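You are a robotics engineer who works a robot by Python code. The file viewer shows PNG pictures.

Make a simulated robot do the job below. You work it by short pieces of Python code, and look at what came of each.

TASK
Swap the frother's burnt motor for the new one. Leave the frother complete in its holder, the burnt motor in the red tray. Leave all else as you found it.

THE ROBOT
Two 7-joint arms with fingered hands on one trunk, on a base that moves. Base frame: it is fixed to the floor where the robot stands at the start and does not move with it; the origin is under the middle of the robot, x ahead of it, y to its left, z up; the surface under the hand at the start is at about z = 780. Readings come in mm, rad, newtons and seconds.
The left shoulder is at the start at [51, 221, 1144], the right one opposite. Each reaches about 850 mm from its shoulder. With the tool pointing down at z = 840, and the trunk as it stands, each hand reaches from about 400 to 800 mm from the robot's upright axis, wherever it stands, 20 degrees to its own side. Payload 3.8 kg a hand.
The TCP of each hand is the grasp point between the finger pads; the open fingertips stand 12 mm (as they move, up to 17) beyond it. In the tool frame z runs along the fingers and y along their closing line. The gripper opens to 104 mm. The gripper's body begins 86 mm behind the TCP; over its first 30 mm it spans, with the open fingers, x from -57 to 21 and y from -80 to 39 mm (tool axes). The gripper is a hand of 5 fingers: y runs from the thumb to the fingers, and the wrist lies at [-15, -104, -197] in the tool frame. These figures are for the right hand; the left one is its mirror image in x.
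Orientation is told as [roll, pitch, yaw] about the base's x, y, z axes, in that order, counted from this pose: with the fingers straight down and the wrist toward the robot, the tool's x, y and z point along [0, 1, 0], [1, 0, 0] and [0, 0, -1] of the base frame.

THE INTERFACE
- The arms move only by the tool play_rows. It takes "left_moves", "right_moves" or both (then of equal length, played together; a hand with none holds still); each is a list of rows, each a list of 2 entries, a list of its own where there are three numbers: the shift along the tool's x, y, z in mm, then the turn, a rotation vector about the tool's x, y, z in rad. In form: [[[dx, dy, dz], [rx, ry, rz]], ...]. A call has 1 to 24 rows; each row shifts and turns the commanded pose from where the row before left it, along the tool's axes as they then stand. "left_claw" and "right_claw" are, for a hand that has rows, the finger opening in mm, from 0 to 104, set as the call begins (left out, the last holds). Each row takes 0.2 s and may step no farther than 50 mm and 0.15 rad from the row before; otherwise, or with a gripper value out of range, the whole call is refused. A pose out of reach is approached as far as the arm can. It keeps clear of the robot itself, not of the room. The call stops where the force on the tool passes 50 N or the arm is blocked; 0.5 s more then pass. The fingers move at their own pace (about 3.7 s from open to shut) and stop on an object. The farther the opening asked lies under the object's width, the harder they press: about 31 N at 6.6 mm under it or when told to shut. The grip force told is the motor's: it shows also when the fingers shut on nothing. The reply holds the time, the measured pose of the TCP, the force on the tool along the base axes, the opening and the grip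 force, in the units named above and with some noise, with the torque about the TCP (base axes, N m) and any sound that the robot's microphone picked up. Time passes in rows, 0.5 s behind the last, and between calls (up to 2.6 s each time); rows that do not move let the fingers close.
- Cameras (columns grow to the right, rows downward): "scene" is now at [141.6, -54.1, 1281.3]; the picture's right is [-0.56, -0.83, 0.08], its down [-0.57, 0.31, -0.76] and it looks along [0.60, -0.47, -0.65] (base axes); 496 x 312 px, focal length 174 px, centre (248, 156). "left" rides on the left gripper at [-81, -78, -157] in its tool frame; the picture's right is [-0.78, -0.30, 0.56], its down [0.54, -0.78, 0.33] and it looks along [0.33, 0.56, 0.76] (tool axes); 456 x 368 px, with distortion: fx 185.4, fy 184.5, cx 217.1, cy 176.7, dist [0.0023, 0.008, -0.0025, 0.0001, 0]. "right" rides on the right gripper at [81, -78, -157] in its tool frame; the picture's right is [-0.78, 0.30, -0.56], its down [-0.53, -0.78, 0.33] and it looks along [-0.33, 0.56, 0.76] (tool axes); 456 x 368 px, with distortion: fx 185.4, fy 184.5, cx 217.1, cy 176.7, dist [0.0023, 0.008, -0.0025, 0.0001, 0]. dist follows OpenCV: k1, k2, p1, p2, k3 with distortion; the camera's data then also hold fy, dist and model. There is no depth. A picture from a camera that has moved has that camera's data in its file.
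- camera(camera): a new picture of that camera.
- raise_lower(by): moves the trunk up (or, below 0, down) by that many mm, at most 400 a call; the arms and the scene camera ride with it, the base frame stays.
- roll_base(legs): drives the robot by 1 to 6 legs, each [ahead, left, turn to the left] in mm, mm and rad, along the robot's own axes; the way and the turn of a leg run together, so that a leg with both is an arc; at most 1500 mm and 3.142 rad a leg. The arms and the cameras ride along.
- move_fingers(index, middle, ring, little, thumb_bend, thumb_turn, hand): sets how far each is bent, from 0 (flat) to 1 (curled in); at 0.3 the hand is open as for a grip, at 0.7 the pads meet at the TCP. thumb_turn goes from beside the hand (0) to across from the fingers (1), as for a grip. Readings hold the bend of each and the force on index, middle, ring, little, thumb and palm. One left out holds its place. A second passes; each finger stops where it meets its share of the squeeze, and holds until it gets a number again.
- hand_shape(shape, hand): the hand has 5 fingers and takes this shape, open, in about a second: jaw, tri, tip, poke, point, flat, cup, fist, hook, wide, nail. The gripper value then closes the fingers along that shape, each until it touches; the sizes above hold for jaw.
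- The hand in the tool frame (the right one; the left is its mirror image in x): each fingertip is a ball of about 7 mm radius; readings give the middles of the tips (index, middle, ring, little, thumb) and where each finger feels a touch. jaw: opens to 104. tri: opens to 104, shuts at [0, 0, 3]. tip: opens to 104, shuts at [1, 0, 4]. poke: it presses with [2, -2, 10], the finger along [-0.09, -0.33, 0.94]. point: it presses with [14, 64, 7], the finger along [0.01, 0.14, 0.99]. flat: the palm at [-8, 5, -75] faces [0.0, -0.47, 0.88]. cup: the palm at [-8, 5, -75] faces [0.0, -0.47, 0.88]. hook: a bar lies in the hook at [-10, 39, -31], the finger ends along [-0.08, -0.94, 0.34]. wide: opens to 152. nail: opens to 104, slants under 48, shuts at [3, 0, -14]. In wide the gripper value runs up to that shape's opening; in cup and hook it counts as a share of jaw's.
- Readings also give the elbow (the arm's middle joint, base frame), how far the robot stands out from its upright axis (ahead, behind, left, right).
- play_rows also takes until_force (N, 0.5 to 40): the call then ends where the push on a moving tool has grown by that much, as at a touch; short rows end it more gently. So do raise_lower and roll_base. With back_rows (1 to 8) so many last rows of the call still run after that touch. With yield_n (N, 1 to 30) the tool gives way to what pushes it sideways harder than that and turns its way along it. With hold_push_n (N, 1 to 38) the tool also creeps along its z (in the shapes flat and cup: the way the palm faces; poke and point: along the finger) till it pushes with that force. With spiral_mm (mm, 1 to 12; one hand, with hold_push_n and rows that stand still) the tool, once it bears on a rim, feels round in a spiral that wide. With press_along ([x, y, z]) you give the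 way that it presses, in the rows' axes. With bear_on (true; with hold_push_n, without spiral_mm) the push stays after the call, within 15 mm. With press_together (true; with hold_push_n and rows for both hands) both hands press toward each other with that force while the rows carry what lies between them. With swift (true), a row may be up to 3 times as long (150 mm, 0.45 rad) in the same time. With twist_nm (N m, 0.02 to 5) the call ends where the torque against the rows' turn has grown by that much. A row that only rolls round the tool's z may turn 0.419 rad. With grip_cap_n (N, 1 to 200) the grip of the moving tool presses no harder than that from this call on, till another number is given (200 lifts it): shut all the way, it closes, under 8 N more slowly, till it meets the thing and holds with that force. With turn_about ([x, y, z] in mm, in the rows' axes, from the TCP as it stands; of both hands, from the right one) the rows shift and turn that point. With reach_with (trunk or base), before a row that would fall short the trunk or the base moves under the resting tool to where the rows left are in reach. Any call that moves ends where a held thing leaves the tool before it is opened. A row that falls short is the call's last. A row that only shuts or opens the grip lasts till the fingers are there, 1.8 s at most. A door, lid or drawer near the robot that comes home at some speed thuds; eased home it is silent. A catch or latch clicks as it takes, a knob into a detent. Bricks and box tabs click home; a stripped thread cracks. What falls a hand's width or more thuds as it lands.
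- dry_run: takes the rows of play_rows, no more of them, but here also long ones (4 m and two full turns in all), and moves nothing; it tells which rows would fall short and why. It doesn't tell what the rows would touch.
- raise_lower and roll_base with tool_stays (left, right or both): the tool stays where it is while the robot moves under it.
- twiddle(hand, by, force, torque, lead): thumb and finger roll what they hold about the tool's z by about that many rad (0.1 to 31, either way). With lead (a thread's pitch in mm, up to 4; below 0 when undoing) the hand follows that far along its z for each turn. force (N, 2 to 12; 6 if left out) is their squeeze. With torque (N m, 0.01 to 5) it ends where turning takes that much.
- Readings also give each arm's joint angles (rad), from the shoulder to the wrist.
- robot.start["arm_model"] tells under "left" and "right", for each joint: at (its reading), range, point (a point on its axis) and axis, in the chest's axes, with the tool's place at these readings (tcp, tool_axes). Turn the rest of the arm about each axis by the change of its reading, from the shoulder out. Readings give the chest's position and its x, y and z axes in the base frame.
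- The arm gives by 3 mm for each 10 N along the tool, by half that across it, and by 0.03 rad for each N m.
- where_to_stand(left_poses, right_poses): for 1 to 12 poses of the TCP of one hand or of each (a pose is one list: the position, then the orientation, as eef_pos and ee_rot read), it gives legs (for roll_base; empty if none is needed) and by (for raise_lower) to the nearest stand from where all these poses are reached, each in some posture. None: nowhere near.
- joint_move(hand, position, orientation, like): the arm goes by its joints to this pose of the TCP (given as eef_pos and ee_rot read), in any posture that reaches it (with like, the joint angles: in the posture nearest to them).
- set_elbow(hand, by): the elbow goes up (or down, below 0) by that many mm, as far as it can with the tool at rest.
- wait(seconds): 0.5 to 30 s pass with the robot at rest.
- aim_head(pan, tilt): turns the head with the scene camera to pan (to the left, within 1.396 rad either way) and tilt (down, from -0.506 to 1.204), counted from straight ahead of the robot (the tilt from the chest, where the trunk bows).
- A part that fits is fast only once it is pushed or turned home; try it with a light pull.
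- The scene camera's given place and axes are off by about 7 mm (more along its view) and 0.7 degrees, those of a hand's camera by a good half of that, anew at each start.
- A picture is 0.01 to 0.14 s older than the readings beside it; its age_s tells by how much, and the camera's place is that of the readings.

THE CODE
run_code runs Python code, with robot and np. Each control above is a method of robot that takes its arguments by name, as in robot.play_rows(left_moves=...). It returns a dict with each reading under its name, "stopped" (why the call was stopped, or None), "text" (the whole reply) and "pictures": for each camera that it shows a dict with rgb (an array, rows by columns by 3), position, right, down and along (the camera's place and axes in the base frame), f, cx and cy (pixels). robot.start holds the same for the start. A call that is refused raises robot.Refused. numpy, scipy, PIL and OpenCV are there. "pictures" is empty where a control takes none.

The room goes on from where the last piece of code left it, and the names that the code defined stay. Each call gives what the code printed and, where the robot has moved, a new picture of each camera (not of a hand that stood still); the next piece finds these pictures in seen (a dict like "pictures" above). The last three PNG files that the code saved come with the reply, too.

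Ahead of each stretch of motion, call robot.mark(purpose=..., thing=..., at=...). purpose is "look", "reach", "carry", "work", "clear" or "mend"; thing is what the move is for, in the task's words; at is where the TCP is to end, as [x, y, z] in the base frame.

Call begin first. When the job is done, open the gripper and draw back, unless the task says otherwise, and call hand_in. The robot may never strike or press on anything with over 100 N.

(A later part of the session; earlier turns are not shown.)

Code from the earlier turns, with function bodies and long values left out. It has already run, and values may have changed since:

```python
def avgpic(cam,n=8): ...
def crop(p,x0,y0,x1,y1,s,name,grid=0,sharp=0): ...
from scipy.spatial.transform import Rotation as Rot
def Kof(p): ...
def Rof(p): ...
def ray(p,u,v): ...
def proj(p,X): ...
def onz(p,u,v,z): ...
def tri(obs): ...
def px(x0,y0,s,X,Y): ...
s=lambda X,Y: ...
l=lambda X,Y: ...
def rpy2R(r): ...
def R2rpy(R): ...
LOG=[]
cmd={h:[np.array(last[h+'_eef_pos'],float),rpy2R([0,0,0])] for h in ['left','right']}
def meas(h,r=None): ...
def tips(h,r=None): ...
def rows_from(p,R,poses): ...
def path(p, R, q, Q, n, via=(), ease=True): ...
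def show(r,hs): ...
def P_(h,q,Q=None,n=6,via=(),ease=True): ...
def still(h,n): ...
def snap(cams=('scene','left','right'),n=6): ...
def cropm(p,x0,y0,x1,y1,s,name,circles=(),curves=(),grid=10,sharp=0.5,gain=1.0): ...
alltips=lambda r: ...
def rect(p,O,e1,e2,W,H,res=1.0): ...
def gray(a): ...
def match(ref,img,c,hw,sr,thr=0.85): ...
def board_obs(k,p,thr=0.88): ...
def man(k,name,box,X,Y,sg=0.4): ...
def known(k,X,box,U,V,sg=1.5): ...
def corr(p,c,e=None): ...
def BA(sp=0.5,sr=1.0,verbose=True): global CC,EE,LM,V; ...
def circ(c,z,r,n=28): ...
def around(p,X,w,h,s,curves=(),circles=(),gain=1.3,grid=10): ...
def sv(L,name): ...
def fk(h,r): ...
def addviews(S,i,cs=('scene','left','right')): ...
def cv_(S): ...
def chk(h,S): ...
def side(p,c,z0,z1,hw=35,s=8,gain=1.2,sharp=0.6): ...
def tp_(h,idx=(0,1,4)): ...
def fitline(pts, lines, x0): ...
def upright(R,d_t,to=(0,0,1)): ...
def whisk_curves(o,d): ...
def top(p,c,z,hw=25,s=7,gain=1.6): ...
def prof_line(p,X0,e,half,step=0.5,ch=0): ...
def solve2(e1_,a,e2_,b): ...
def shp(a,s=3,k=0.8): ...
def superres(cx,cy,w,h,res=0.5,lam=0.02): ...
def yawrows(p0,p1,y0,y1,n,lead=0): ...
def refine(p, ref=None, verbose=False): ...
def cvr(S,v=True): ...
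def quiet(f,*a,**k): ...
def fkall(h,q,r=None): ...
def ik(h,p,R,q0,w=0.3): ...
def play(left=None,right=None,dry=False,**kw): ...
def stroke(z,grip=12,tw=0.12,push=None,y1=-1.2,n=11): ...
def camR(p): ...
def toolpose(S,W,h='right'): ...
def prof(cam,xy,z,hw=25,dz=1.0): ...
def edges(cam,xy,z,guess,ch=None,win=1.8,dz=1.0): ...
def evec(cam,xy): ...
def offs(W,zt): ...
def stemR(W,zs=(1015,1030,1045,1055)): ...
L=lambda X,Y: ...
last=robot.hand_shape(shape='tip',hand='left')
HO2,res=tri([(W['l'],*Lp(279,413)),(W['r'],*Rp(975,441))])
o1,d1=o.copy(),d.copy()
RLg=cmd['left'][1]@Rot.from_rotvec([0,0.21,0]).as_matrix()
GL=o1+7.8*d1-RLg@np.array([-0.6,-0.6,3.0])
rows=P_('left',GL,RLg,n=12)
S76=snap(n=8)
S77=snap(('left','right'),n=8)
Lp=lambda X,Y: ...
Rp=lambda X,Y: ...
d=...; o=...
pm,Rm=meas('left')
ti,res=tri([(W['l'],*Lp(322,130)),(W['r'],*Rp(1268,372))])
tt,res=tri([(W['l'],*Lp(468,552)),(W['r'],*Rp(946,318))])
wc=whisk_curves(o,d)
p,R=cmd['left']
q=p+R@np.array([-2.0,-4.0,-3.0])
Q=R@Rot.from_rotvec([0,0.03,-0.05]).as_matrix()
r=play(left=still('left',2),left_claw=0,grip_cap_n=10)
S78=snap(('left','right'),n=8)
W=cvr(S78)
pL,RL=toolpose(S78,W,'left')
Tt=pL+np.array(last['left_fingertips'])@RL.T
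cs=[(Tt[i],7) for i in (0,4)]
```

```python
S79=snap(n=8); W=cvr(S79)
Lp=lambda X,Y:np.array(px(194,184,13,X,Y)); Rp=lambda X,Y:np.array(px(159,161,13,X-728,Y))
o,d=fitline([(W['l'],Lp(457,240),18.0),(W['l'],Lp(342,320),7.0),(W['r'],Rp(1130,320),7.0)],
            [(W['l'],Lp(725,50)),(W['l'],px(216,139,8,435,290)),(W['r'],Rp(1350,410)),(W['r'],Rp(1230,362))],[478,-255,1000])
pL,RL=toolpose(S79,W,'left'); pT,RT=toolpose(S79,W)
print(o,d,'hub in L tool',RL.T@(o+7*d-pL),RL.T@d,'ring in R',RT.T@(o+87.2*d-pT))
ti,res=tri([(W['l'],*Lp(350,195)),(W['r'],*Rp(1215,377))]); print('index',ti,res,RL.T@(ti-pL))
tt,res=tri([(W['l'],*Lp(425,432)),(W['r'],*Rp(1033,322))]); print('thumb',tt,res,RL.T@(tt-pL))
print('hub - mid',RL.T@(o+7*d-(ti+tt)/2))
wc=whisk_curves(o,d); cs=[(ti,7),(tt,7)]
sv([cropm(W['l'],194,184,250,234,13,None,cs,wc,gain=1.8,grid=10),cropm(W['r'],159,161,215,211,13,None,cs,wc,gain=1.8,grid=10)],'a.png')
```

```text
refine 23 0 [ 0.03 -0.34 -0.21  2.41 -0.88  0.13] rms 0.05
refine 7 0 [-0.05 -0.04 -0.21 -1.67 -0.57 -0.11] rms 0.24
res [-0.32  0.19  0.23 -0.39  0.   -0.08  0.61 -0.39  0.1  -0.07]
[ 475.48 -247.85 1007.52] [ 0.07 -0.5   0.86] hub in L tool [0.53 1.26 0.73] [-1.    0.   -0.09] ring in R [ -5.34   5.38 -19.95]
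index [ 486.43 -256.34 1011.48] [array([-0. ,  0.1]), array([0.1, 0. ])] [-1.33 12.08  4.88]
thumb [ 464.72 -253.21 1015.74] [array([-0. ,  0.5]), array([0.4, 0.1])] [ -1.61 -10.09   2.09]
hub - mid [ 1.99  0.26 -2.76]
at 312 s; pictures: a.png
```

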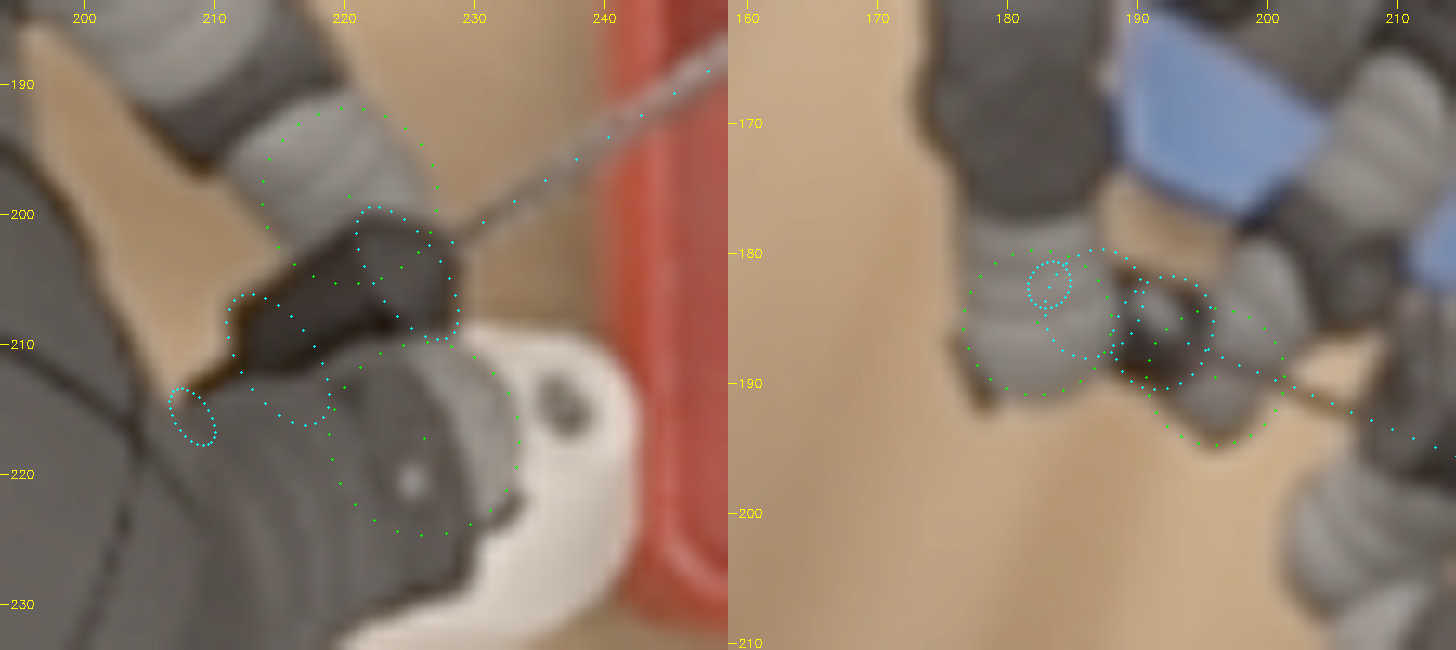

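```python
last=robot.wait(seconds=2); LOG.append(last); show(last,['left'])
S80=snap(('left','right'),n=8); W2=cv_(S80)
sv([cropm(W['l'],194,184,250,234,13,None,cs,wc,gain=1.8,grid=10),cropm(dict(W['l'],rgb=W2['l']['rgb']),194,184,250,234,13,None,cs,wc,gain=1.8,grid=10)],'a.png')
sv([cropm(W['r'],159,161,215,211,13,None,cs,wc,gain=1.8,grid=10),cropm(dict(W['r'],rgb=W2['r']['rgb']),159,161,215,211,13,None,cs,wc,gain=1.8,grid=10)],'b.png')
```

```text
t 313.9 stopped: None
left pos [476.0, -252.2, 1012.9] rot [-0.955, 0.112, -0.048] F [-0.5, -1.1, 0.1] T [0.0, -0.02, -0.03] w 7.9 gf 10.0 ff [9.3, 0.0, 0.1, 0.1, 9.0, 0.1]
   tips [[-1.2, 11.4, 4.5], [8.0, -2.1, -57.4], [24.3, -4.0, -66.3], [36.0, -6.2, -69.5], [0.7, -9.8, 3.2]]
  > left_mean force: [-0.07, 0.24, 0.08]
  > left_touch: [[-0.7, 5.5, 2.3], -, -, -, [0.7, -5.2, 1.1]]
  > right_mean force: [0.13, 0.03, 0.1]
  > right_touch: [-, [-3.1, 13.3, -7.9], -, -, -]
at 314 s; pictures: scene, a.png, b.png
```

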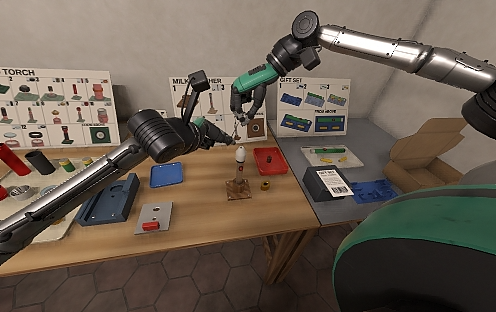

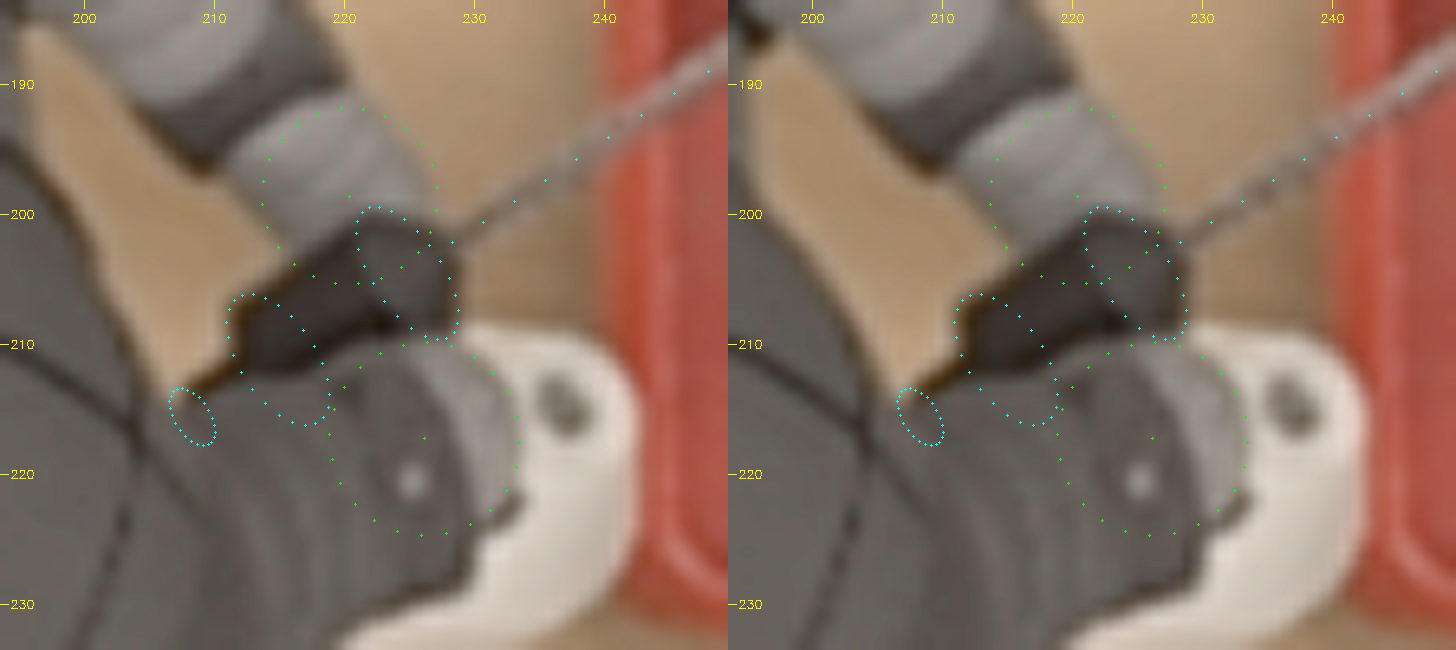

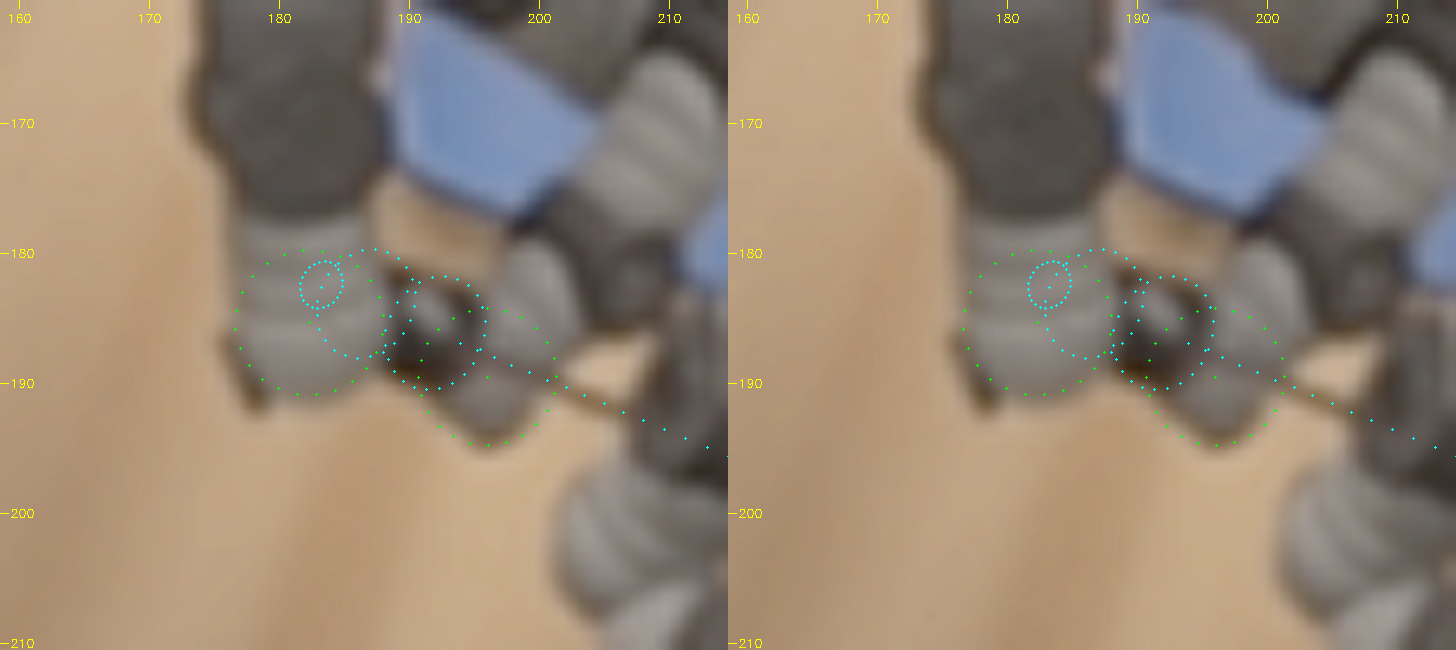

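```python
pT,RT=toolpose(S79,W)
cmd['right'][0]=pT-[0.2,0.2,0]
p,R=cmd['right']; p=p.copy()
RP=rpy2R([0,0,1.05])
qR=np.r_[HO2[:2],1104]-RP@np.array([0,0.8,0])
robot.mark(purpose='mend',thing="frother's whisk",at=[float(x) for x in qR])
rows=[(p+R@np.array([min(3.0,0.6*i),0.4*i,0]),R) for i in range(1,9)]
rows+=path(rows[-1][0],R,qR,RP,7,via=[rows[-1][0]+[0,0,35]])
r=play(right=rows,right_claw=46)
show(r,['left'])
S81=snap(n=8); W=cvr(S81)
sv([around(W['l'],o+d*45,110,80,9,curves=wc,gain=1.6),around(W['r'],o+d*30,60,80,9,curves=wc,gain=1.4)],'a.png')
```

```text
t 318.2 stopped: None
right pos [477.2, -292.9, 1104.2] rot [0.001, -0.008, 1.049] F [0.2, 0.3, -0.8] T [0.0, -0.01, 0.0] w 45.9 gf 0.1 ff [0.0, 0.2, 0.1, 0.1, 0.0, 0.0]
   tips [[8.9, 30.4, 4.3], [-8.7, 29.7, 3.6], [-25.8, -7.5, -55.9], [-36.5, -8.1, -61.9], [-0.3, -30.8, 3.7]]
  > left_touch: [[-1.0, 6.0, 3.1], -, -, -, [-0.1, -5.1, 1.0]]
  > right joints allow a turn about the tool's z of: [3.142, -1.571]
t 318.2 stopped: None
left pos [476.0, -252.2, 1012.9] rot [-0.953, 0.112, -0.048] F [-0.7, -0.8, -0.3] T [-0.01, 0.01, 0.02] w 7.5 gf 10.0 ff [9.1, 0.1, 0.0, 0.0, 8.8, 0.0]
   tips [[-1.2, 11.4, 4.5], [8.0, -2.1, -57.4], [24.3, -4.0, -66.3], [36.0, -6.2, -69.5], [0.7, -9.8, 3.2]]
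  > left_touch: [[-1.0, 6.0, 3.1], -, -, -, [-0.1, -5.1, 1.0]]
  > right joints allow a turn about the tool's z of: [3.142, -1.571]
refine 21 0 [ 0.13 -0.25 -0.09  2.76 -1.02  0.02] rms 0.06
refine 10 0 [-0.13 -0.29  0.24  1.31 -0.81 -0.08] rms 0.4
box (195, 147, 9)
box (154, 157, 9)
at 318 s; pictures: scene, right, a.png
```

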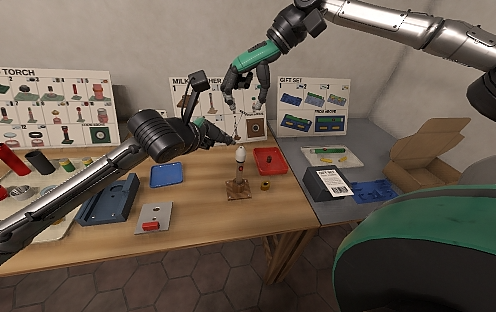

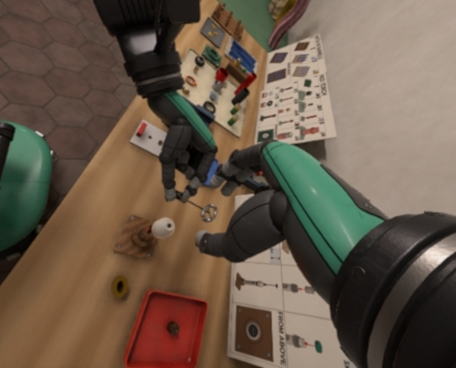

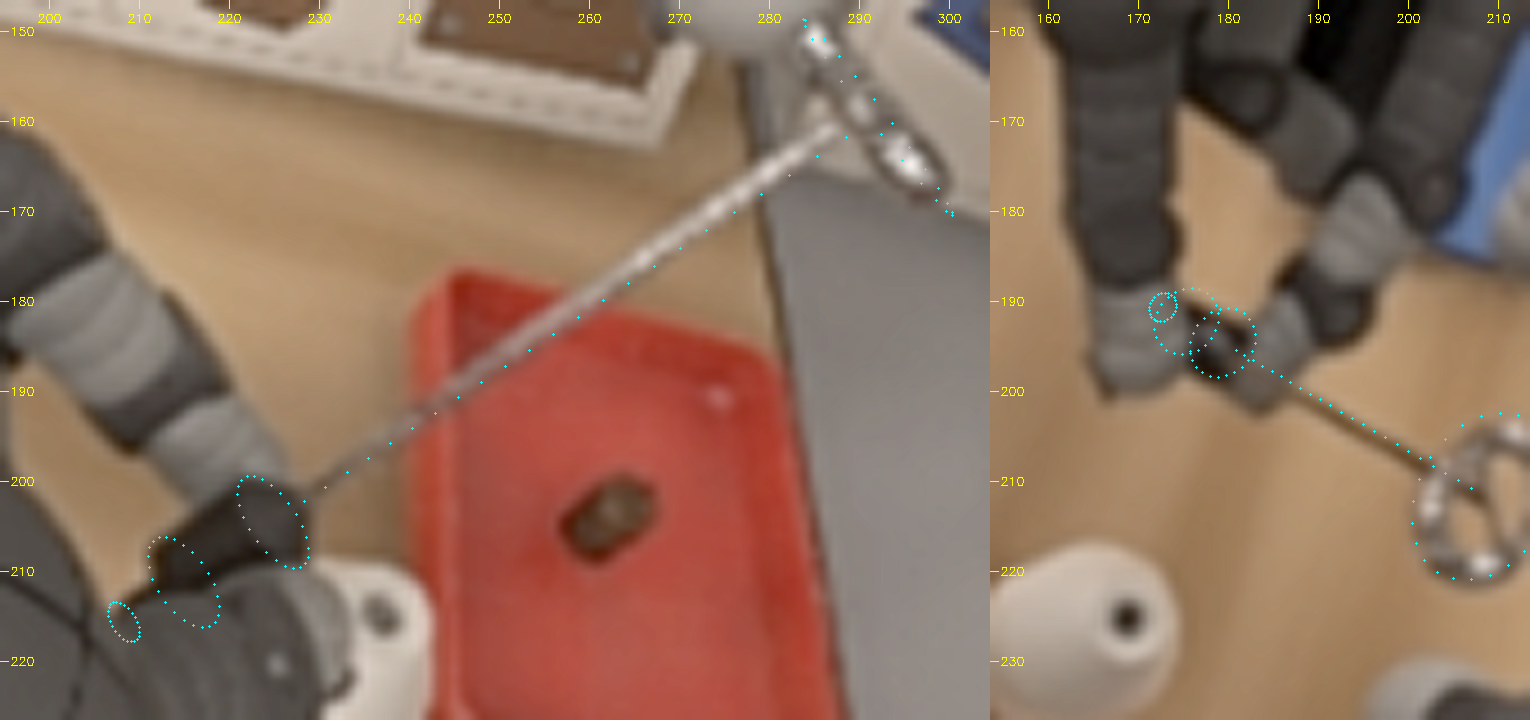

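```python
Lp=lambda X,Y:np.array(px(195,147,9,X,Y)); Rp=lambda X,Y:np.array(px(154,157,9,X-990,Y))
o,d=fitline([(W['l'],Lp(307,499),18.0),(W['l'],np.array(px(194,184,13,342,320)),7.0),(W['l'],Lp(876,106),87.2),(W['r'],Rp(1484,502),87.2),(W['r'],Rp(1203,335),7.0)],
            [(W['l'],Lp(643,259)),(W['l'],Lp(795,150)),(W['r'],Rp(1420,461)),(W['r'],Rp(1300,391))],[478,-255,1000])
pL,RL=toolpose(S81,W,'left'); pT,RT=toolpose(S81,W)
o_l=RL.T@(o-pL); d_l=RL.T@d
print(o,d,'in L tool',o_l,d_l)
HO2,res=tri([(W['l'],*Lp(383,615)),(W['r'],*Rp(1127,619))]); print(HO2,res)
wc=whisk_curves(o,d)+[circ(HO2,HO2[2],3.1),circ(HO2,HO2[2],7)]
sv([cropm(W['l'],195,140,305,230,8,None,(),wc,gain=1.6,grid=10),cropm(W['r'],150,165,230,255,8,None,(),wc,gain=1.4,grid=10)],'a.png')
sv([top(W['l'],HO2,975,hw=15,s=16,gain=1.0),top(W['r'],HO2,975,hw=15,s=16,gain=1.0),top(W['s'],HO2,975,hw=15,s=16,gain=1.0)],'b.png')
```

```text
res [-0.21  0.16  0.33 -0.28 -0.63  0.12  1.1   0.01  0.22 -0.12  0.56  0.81 -0.17 -0.16]
[ 475.33 -248.02 1007.33] [ 0.09 -0.51  0.86] in L tool [7.18 0.98 1.6 ] [-1.    0.02 -0.09]
[ 476.34 -292.01  973.39] [array([0. , 0.4]), array([0.4, 0. ])]
at 318 s; pictures: a.png, b.png
```

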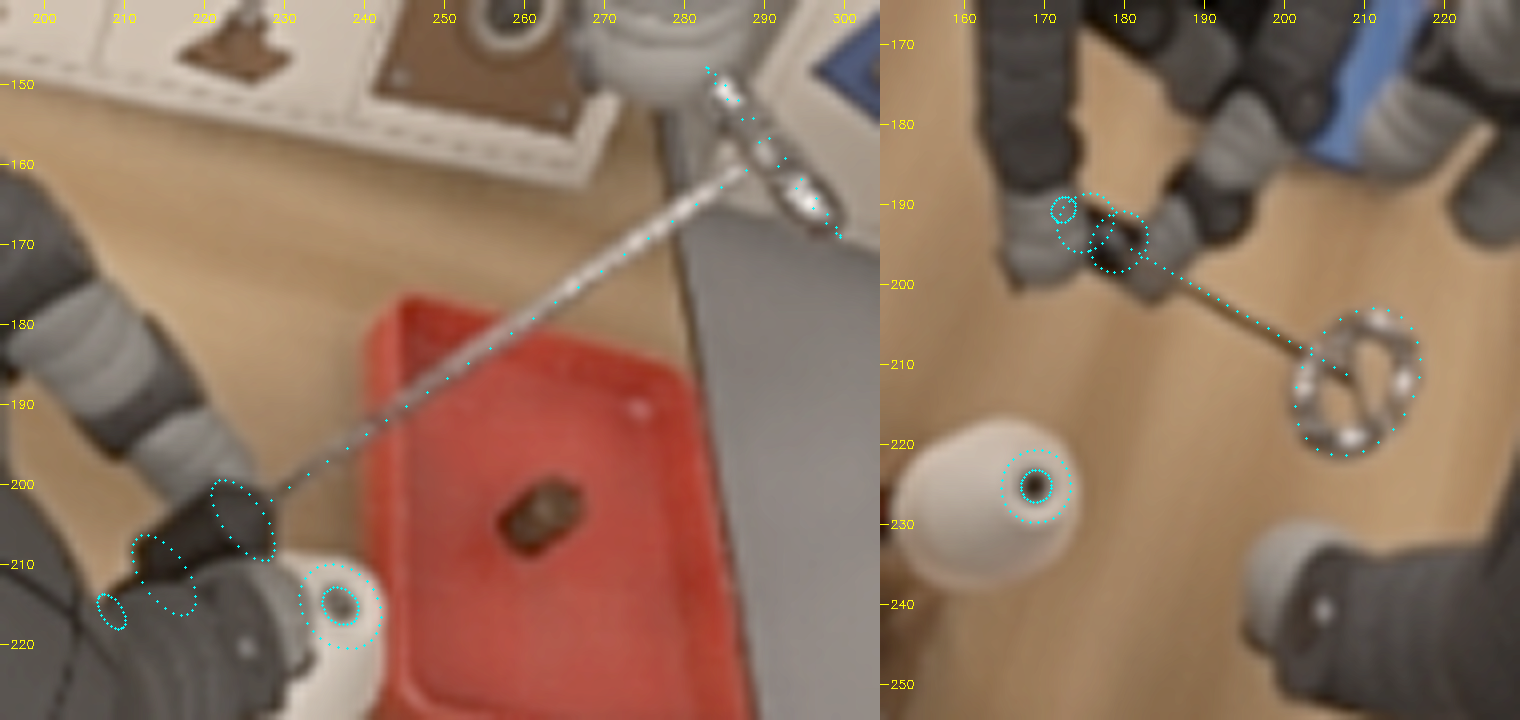

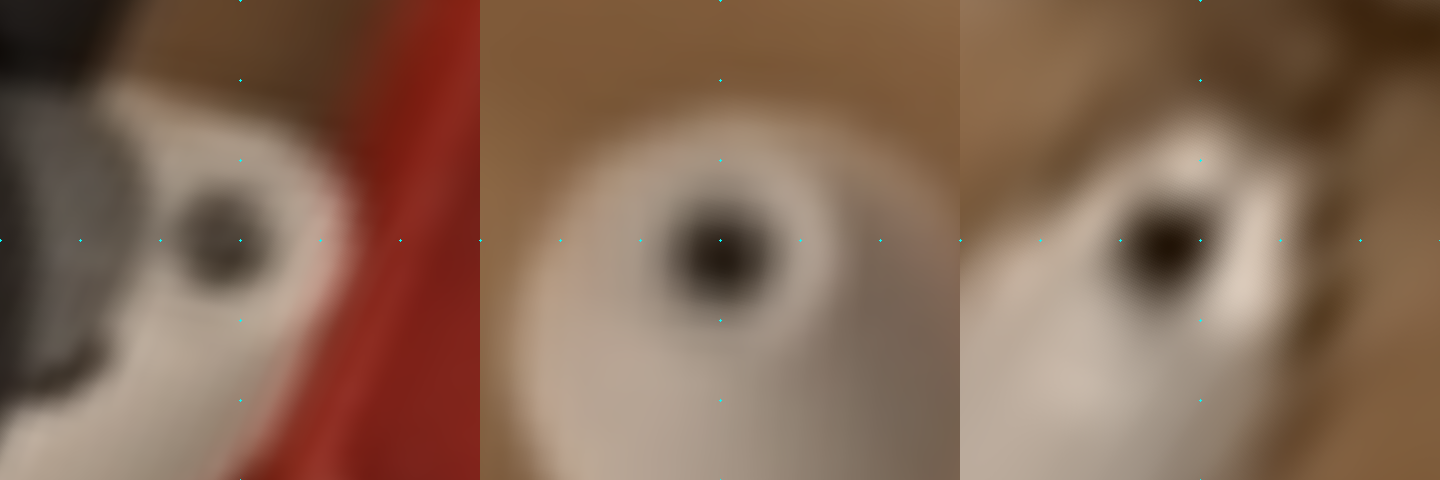

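```python
HO2=np.array([476.1,-291.2,975.])
cmd['left'][0]=pL.copy()
p,R=cmd['left']; p=p.copy()
tip_w=o-9.0*d
tip_l=R.T@(tip_w-p); dl=R.T@d
RF=upright(R,dl); print(RF[:,2])
tgt=HO2+[0,0,2.7]
tp=path(tip_w,R,tgt,RF,10,via=[np.array([476,-285,991.])])
rows=[(a_-Q@tip_l,Q) for a_,Q in tp]
for (a_,Q) in tp: print(np.round(a_,1),np.round(a_+96.2*Q@dl,1))
rr=play(left=rows,dry=True)
if 'every row' in rr['text']:
    robot.mark(purpose='carry',thing="frother's whisk",at=[float(x) for x in rows[-1][0]])
    r=play(left=rows)
    S82=snap(n=10); W=cvr(S82)
    W81=cvr(S81,False)
    sv([side(W['l'],HO2,930,1100,hw=30,s=6),side(W['r'],HO2,930,1100,hw=30,s=6),side(W['s'],HO2,930,1100,hw=30,s=6)],'a.png')
    sv([side(W['l'],HO2,955,1015,hw=22,s=13,gain=1.6),side(W['r'],HO2,955,1015,hw=22,s=13,gain=1.6)],'b.png')
```

```text
[-0.07 -0.99 -0.1 ]
[ 474.6 -246.1  999.1] [ 482.9 -292.8 1082.7]
[ 474.8 -250.4  998.1] [ 482.4 -293.4 1083.8]
[ 475.  -256.1  996.7] [ 481.7 -294.1 1084.8]
[ 475.2 -262.6  994.8] [ 480.9 -294.6 1085.4]
[ 475.4 -269.4  992.6] [ 480.  -294.9 1085.2]
[ 475.7 -276.1  989.9] [ 479.  -294.8 1084.2]
[ 475.8 -282.1  986.7] [ 478.1 -294.5 1082.1]
[ 476.  -286.8  983.3] [ 477.2 -293.6 1079.2]
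[ 476.1 -289.8  980. ] [ 476.5 -292.4 1076.2]
[ 476.1 -291.2  977.7] [ 476.1 -291.2 1073.9]
every row is in reach
left fingertips at the last pose, as now bent (base frame): [[487.0, -296.0, 995.0], [479.0, -233.0, 991.0], [478.0, -223.0, 975.0], [476.0, -218.0, 963.0], [466.0, -294.0, 993.0]]
t 320.8 stopped: None
left pos [476.0, -290.4, 994.8] rot [-1.479, -0.021, -0.075] F [-0.7, -0.2, -0.1] T [0.03, 0.01, -0.03] w 8.3 gf 9.9 ff [8.8, 0.0, 0.0, 0.0, 8.8, 0.1]
   tips [[-1.1, 9.9, 4.3], [8.0, -2.1, -57.4], [24.3, -4.0, -66.3], [36.0, -6.2, -69.5], [0.2, -9.8, 2.3]]
  > left_touch: [[-1.9, 5.5, 2.1], -, -, -, [0.7, -5.2, 1.0]]
  > left joints allow a turn about the tool's z of: [1.92, -2.618]
refine 21 1 [ 0.29  0.21  0.53 -0.85 -0.03 -1.28] rms 0.05
refine 10 0 [-0.12 -0.29  0.22  1.23 -0.75 -0.14] rms 0.39
side: right= [-0.92 -0.4 ] cam [ 409.72 -139.68 1081.23]
side: right= [ 0.28 -0.96] cam [ 366.95 -323.02 1260.7 ]
side: right= [-0.57 -0.82] cam [ 144.4   -59.68 1279.52]
side: right= [-0.92 -0.4 ] cam [ 409.72 -139.68 1081.23]
side: right= [ 0.28 -0.96] cam [ 366.95 -323.02 1260.7 ]
at 321 s; pictures: scene, left, a.png, b.png
```

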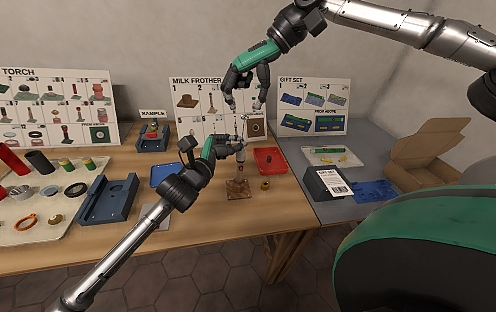

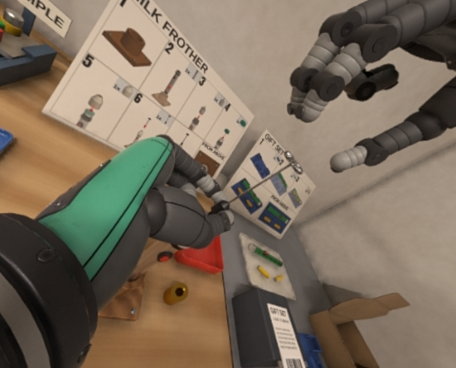

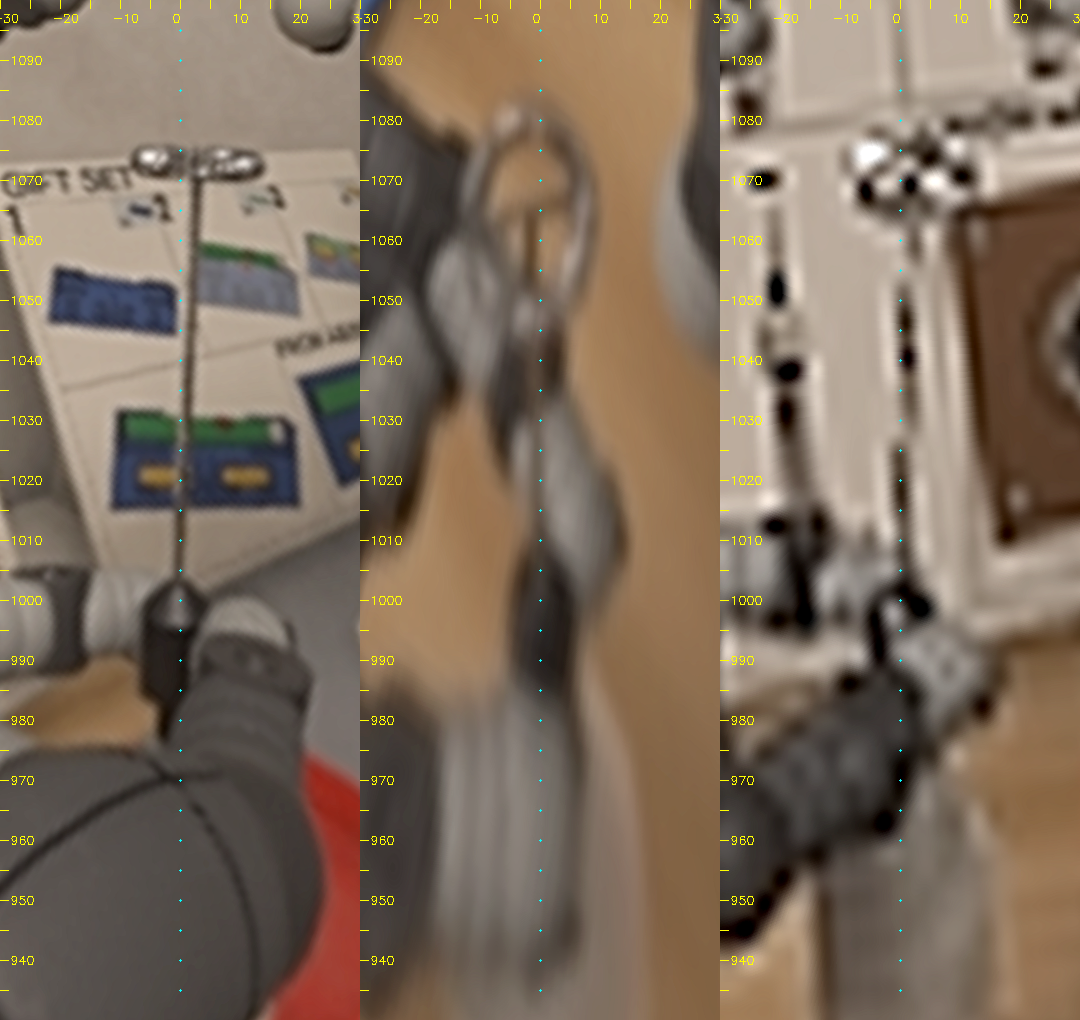

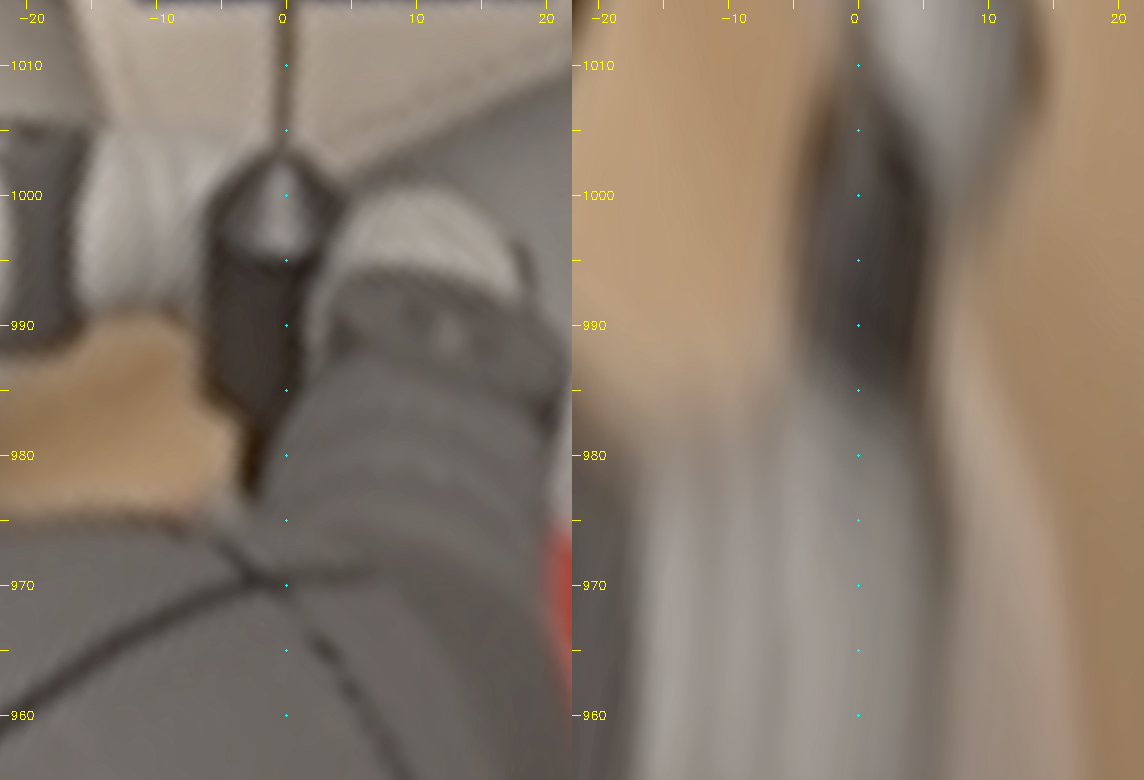

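```python
E=np.array([evec(W['l'],HO2),evec(W['r'],HO2)])
dtip=np.linalg.solve(E,[-1.0,0.45]); slope=np.linalg.solve(E,[0.043,-0.025]); dw=np.r_[slope,1]; dw/=np.linalg.norm(dw)
p,R=cmd['left']; p=p.copy()
Rn=upright(R,R.T@dw); q=p+R@tip_l-Rn@tip_l-np.r_[dtip,0.8]
r=quiet(play,left=P_('left',q,Rn,n=3))
S83=snap(n=10); W=cvr(S83)
sv([side(W['l'],HO2,960,1090,hw=25,s=8),side(W['r'],HO2,960,1090,hw=25,s=8),side(W81['r'],HO2,960,1090,hw=25,s=8)],'a.png')
sv([side(W['l'],HO2,955,1015,hw=22,s=13,gain=1.6),side(W['r'],HO2,955,1015,hw=22,s=13,gain=1.6)],'b.png')
sv([around(W['r'],HO2+[0,0,50],60,40,16),around(W['l'],HO2+[0,0,-30],80,80,8)],'c.png')
```

```text
t 321.8 None R [477.2, -292.8, 1104.1] 1.05 F [-0.2, -0.1, -0.4] T [-0.03, 0.0, 0.03] w 45.9 | L [475.6, -291.9, 992.7] [0.2, -0.4, 0.3] []
refine 22 1 [-0.81  0.7  -0.58 -0.63 -0.57 -0.66] rms 0.07
refine 10 0 [-0.1  -0.28  0.24  1.28 -0.71 -0.18] rms 0.4
side: right= [-0.92 -0.38] cam [ 414.23 -140.92 1085.92]
side: right= [ 0.28 -0.96] cam [ 366.98 -323.03 1260.59]
side: right= [ 0.28 -0.96] cam [ 367.06 -323.11 1260.68]
side: right= [-0.92 -0.38] cam [ 414.23 -140.92 1085.92]
side: right= [ 0.28 -0.96] cam [ 366.98 -323.03 1260.59]
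box (152, 199, 16)
box (148, 188, 8)
at 322 s; pictures: scene, a.png, b.png, c.png
```

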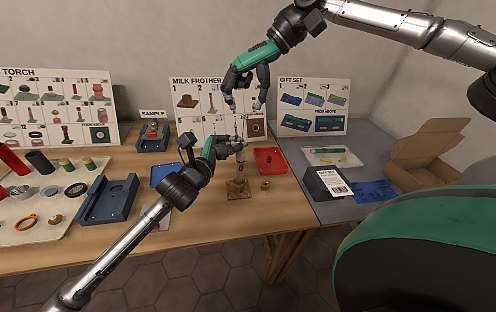

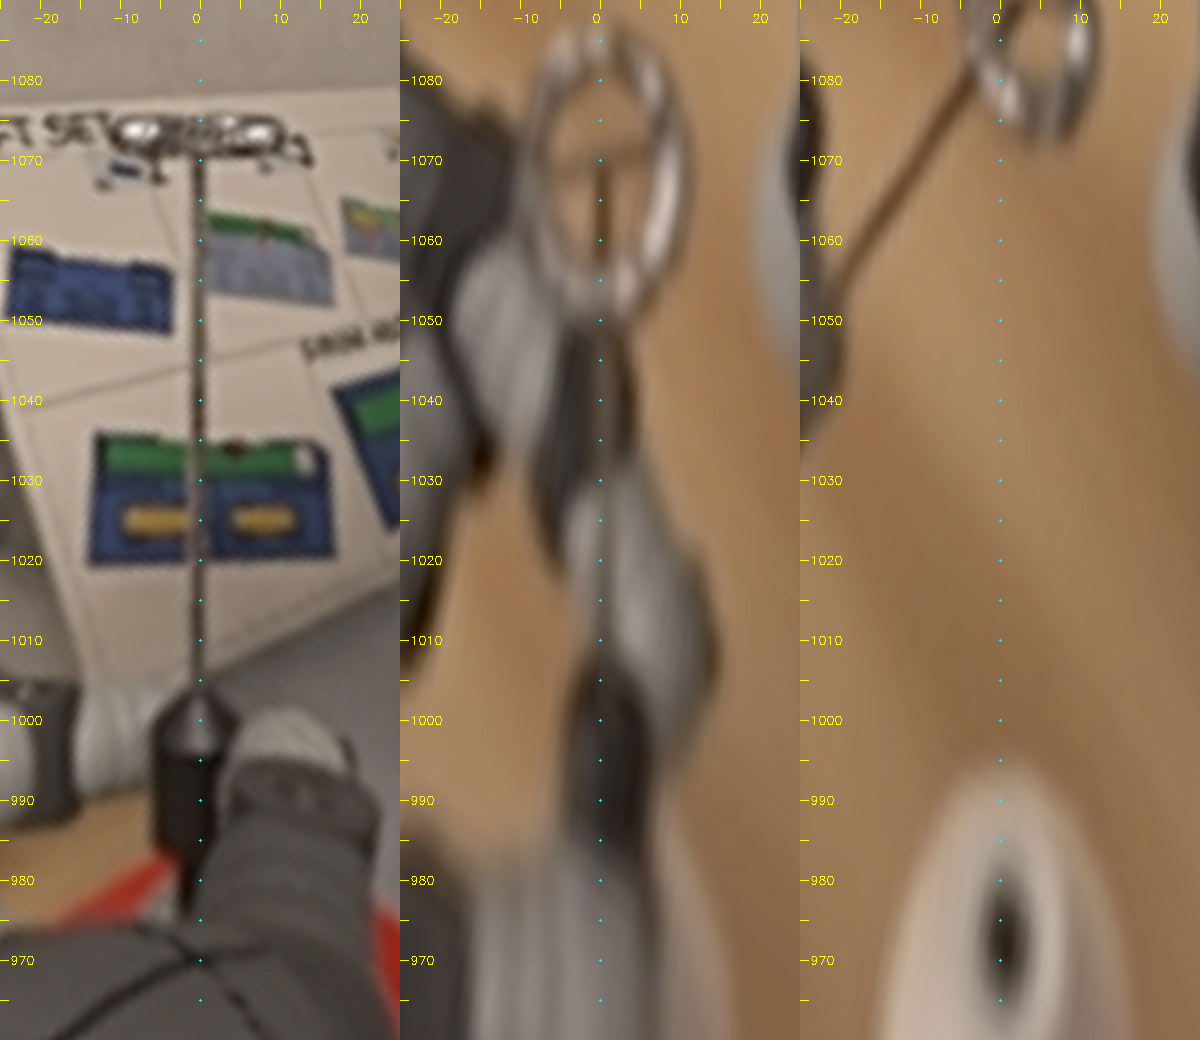

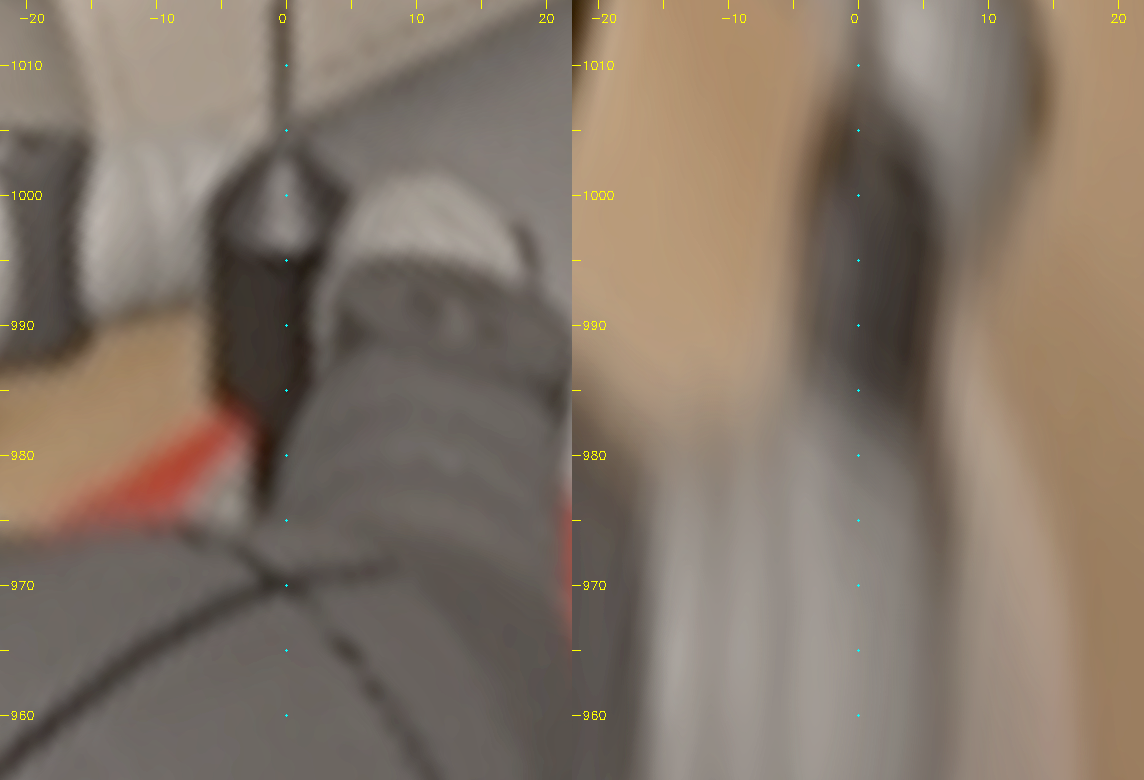

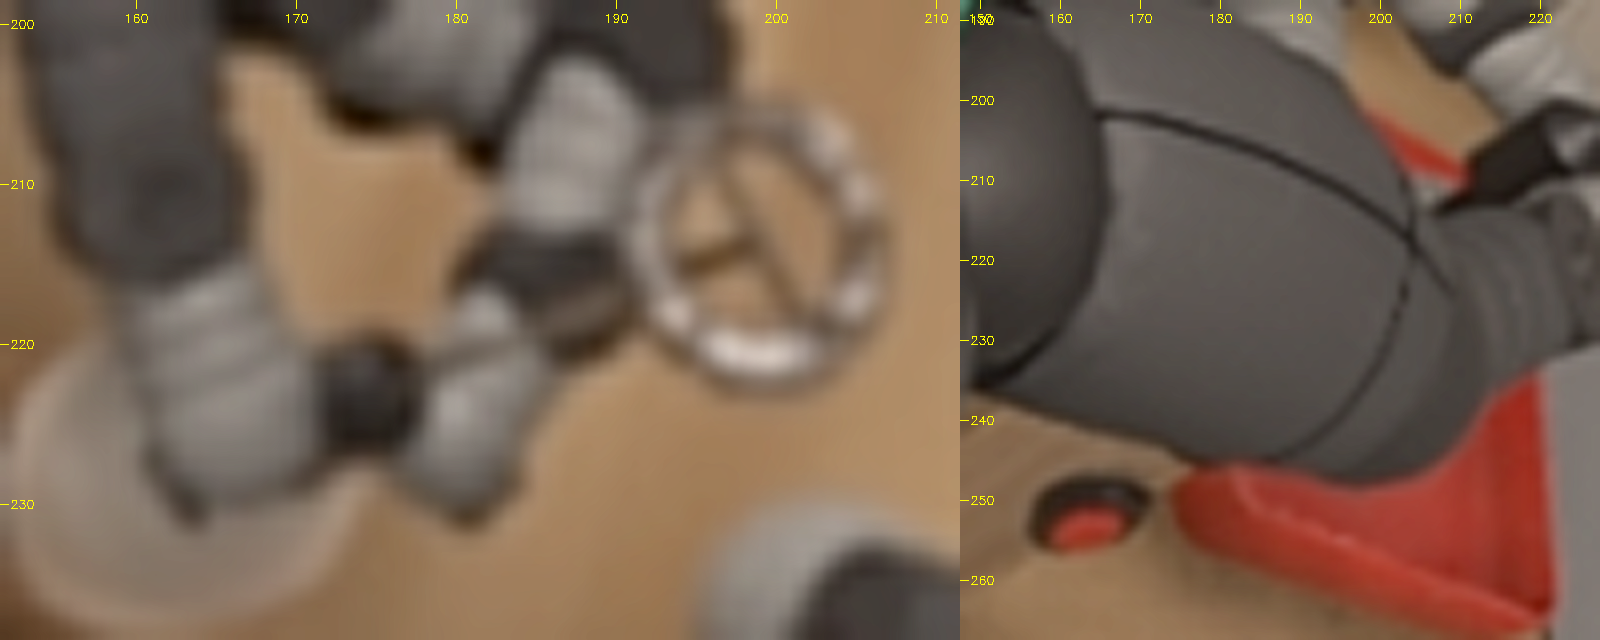

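```python
p,R=cmd['left']; p=p.copy()
robot.mark(purpose='work',thing="frother's whisk",at=[float(p[0]),float(p[1]),float(p[2]-5)])
rows=[(p+[-0.1,0.35,-z],R) for z in (0.6,1.6,2.7,3.9,5.0)]
r=play(left=rows,until_force=2.5)
if r['stopped']: cmd['left'][0][:2]=rows[0][0][:2]
S84=snap(n=10); W=cvr(S84)
sv([side(W['l'],HO2,960,1090,hw=25,s=8),side(W['r'],HO2,960,1090,hw=25,s=8)],'a.png')
sv([side(W['l'],HO2,955,1015,hw=22,s=13,gain=1.6),side(W['r'],HO2,955,1015,hw=22,s=13,gain=1.6)],'b.png')
sv([around(W['r'],HO2+[0,0,50],60,40,16),around(W['l'],HO2+[0,0,-30],80,80,8)],'c.png')
```

```text
t 323.5 stopped: stopped in row 5 (left hand): the force on the tool changed by as much as was asked; the commanded pose now lies on the row's line, as far along as the tool got
left pos [476.6, -292.1, 990.0] rot [-1.475, 0.029, -0.076] F [1.0, 0.3, 0.1] T [-0.03, 0.02, 0.03] w 8.4 gf 10.0 ff [9.1, 0.0, 0.0, 0.1, 8.9, 0.1]
   tips [[-1.1, 9.9, 4.3], [8.0, -2.1, -57.4], [24.3, -4.0, -66.3], [36.0, -6.2, -69.5], [0.0, -10.1, 3.1]]
  > left_touch: [[-1.1, 5.8, 2.3], -, -, -, [0.0, -4.7, 0.6]]
  > left joints allow a turn about the tool's z of: [1.92, -2.443]
  > stopped in row 5 (left hand): the force on the tool changed by as much as was asked; the commanded pose now lies on the row's line, as far along as the tool got
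refine 22 1 [-1.07  0.42 -0.81 -0.44 -1.81 -0.78] rms 0.05
refine 10 0 [-0.11 -0.28  0.23  1.24 -0.69 -0.17] rms 0.4
side: right= [-0.92 -0.38] cam [ 413.95 -140.93 1081.99]
side: right= [ 0.28 -0.96] cam [ 366.97 -323.03 1260.59]
side: right= [-0.92 -0.38] cam [ 413.95 -140.93 1081.99]
side: right= [ 0.28 -0.96] cam [ 366.97 -323.03 1260.59]
box (152, 199, 16)
box (150, 186, 8)
at 324 s; pictures: scene, left, a.png, b.png, c.png
```

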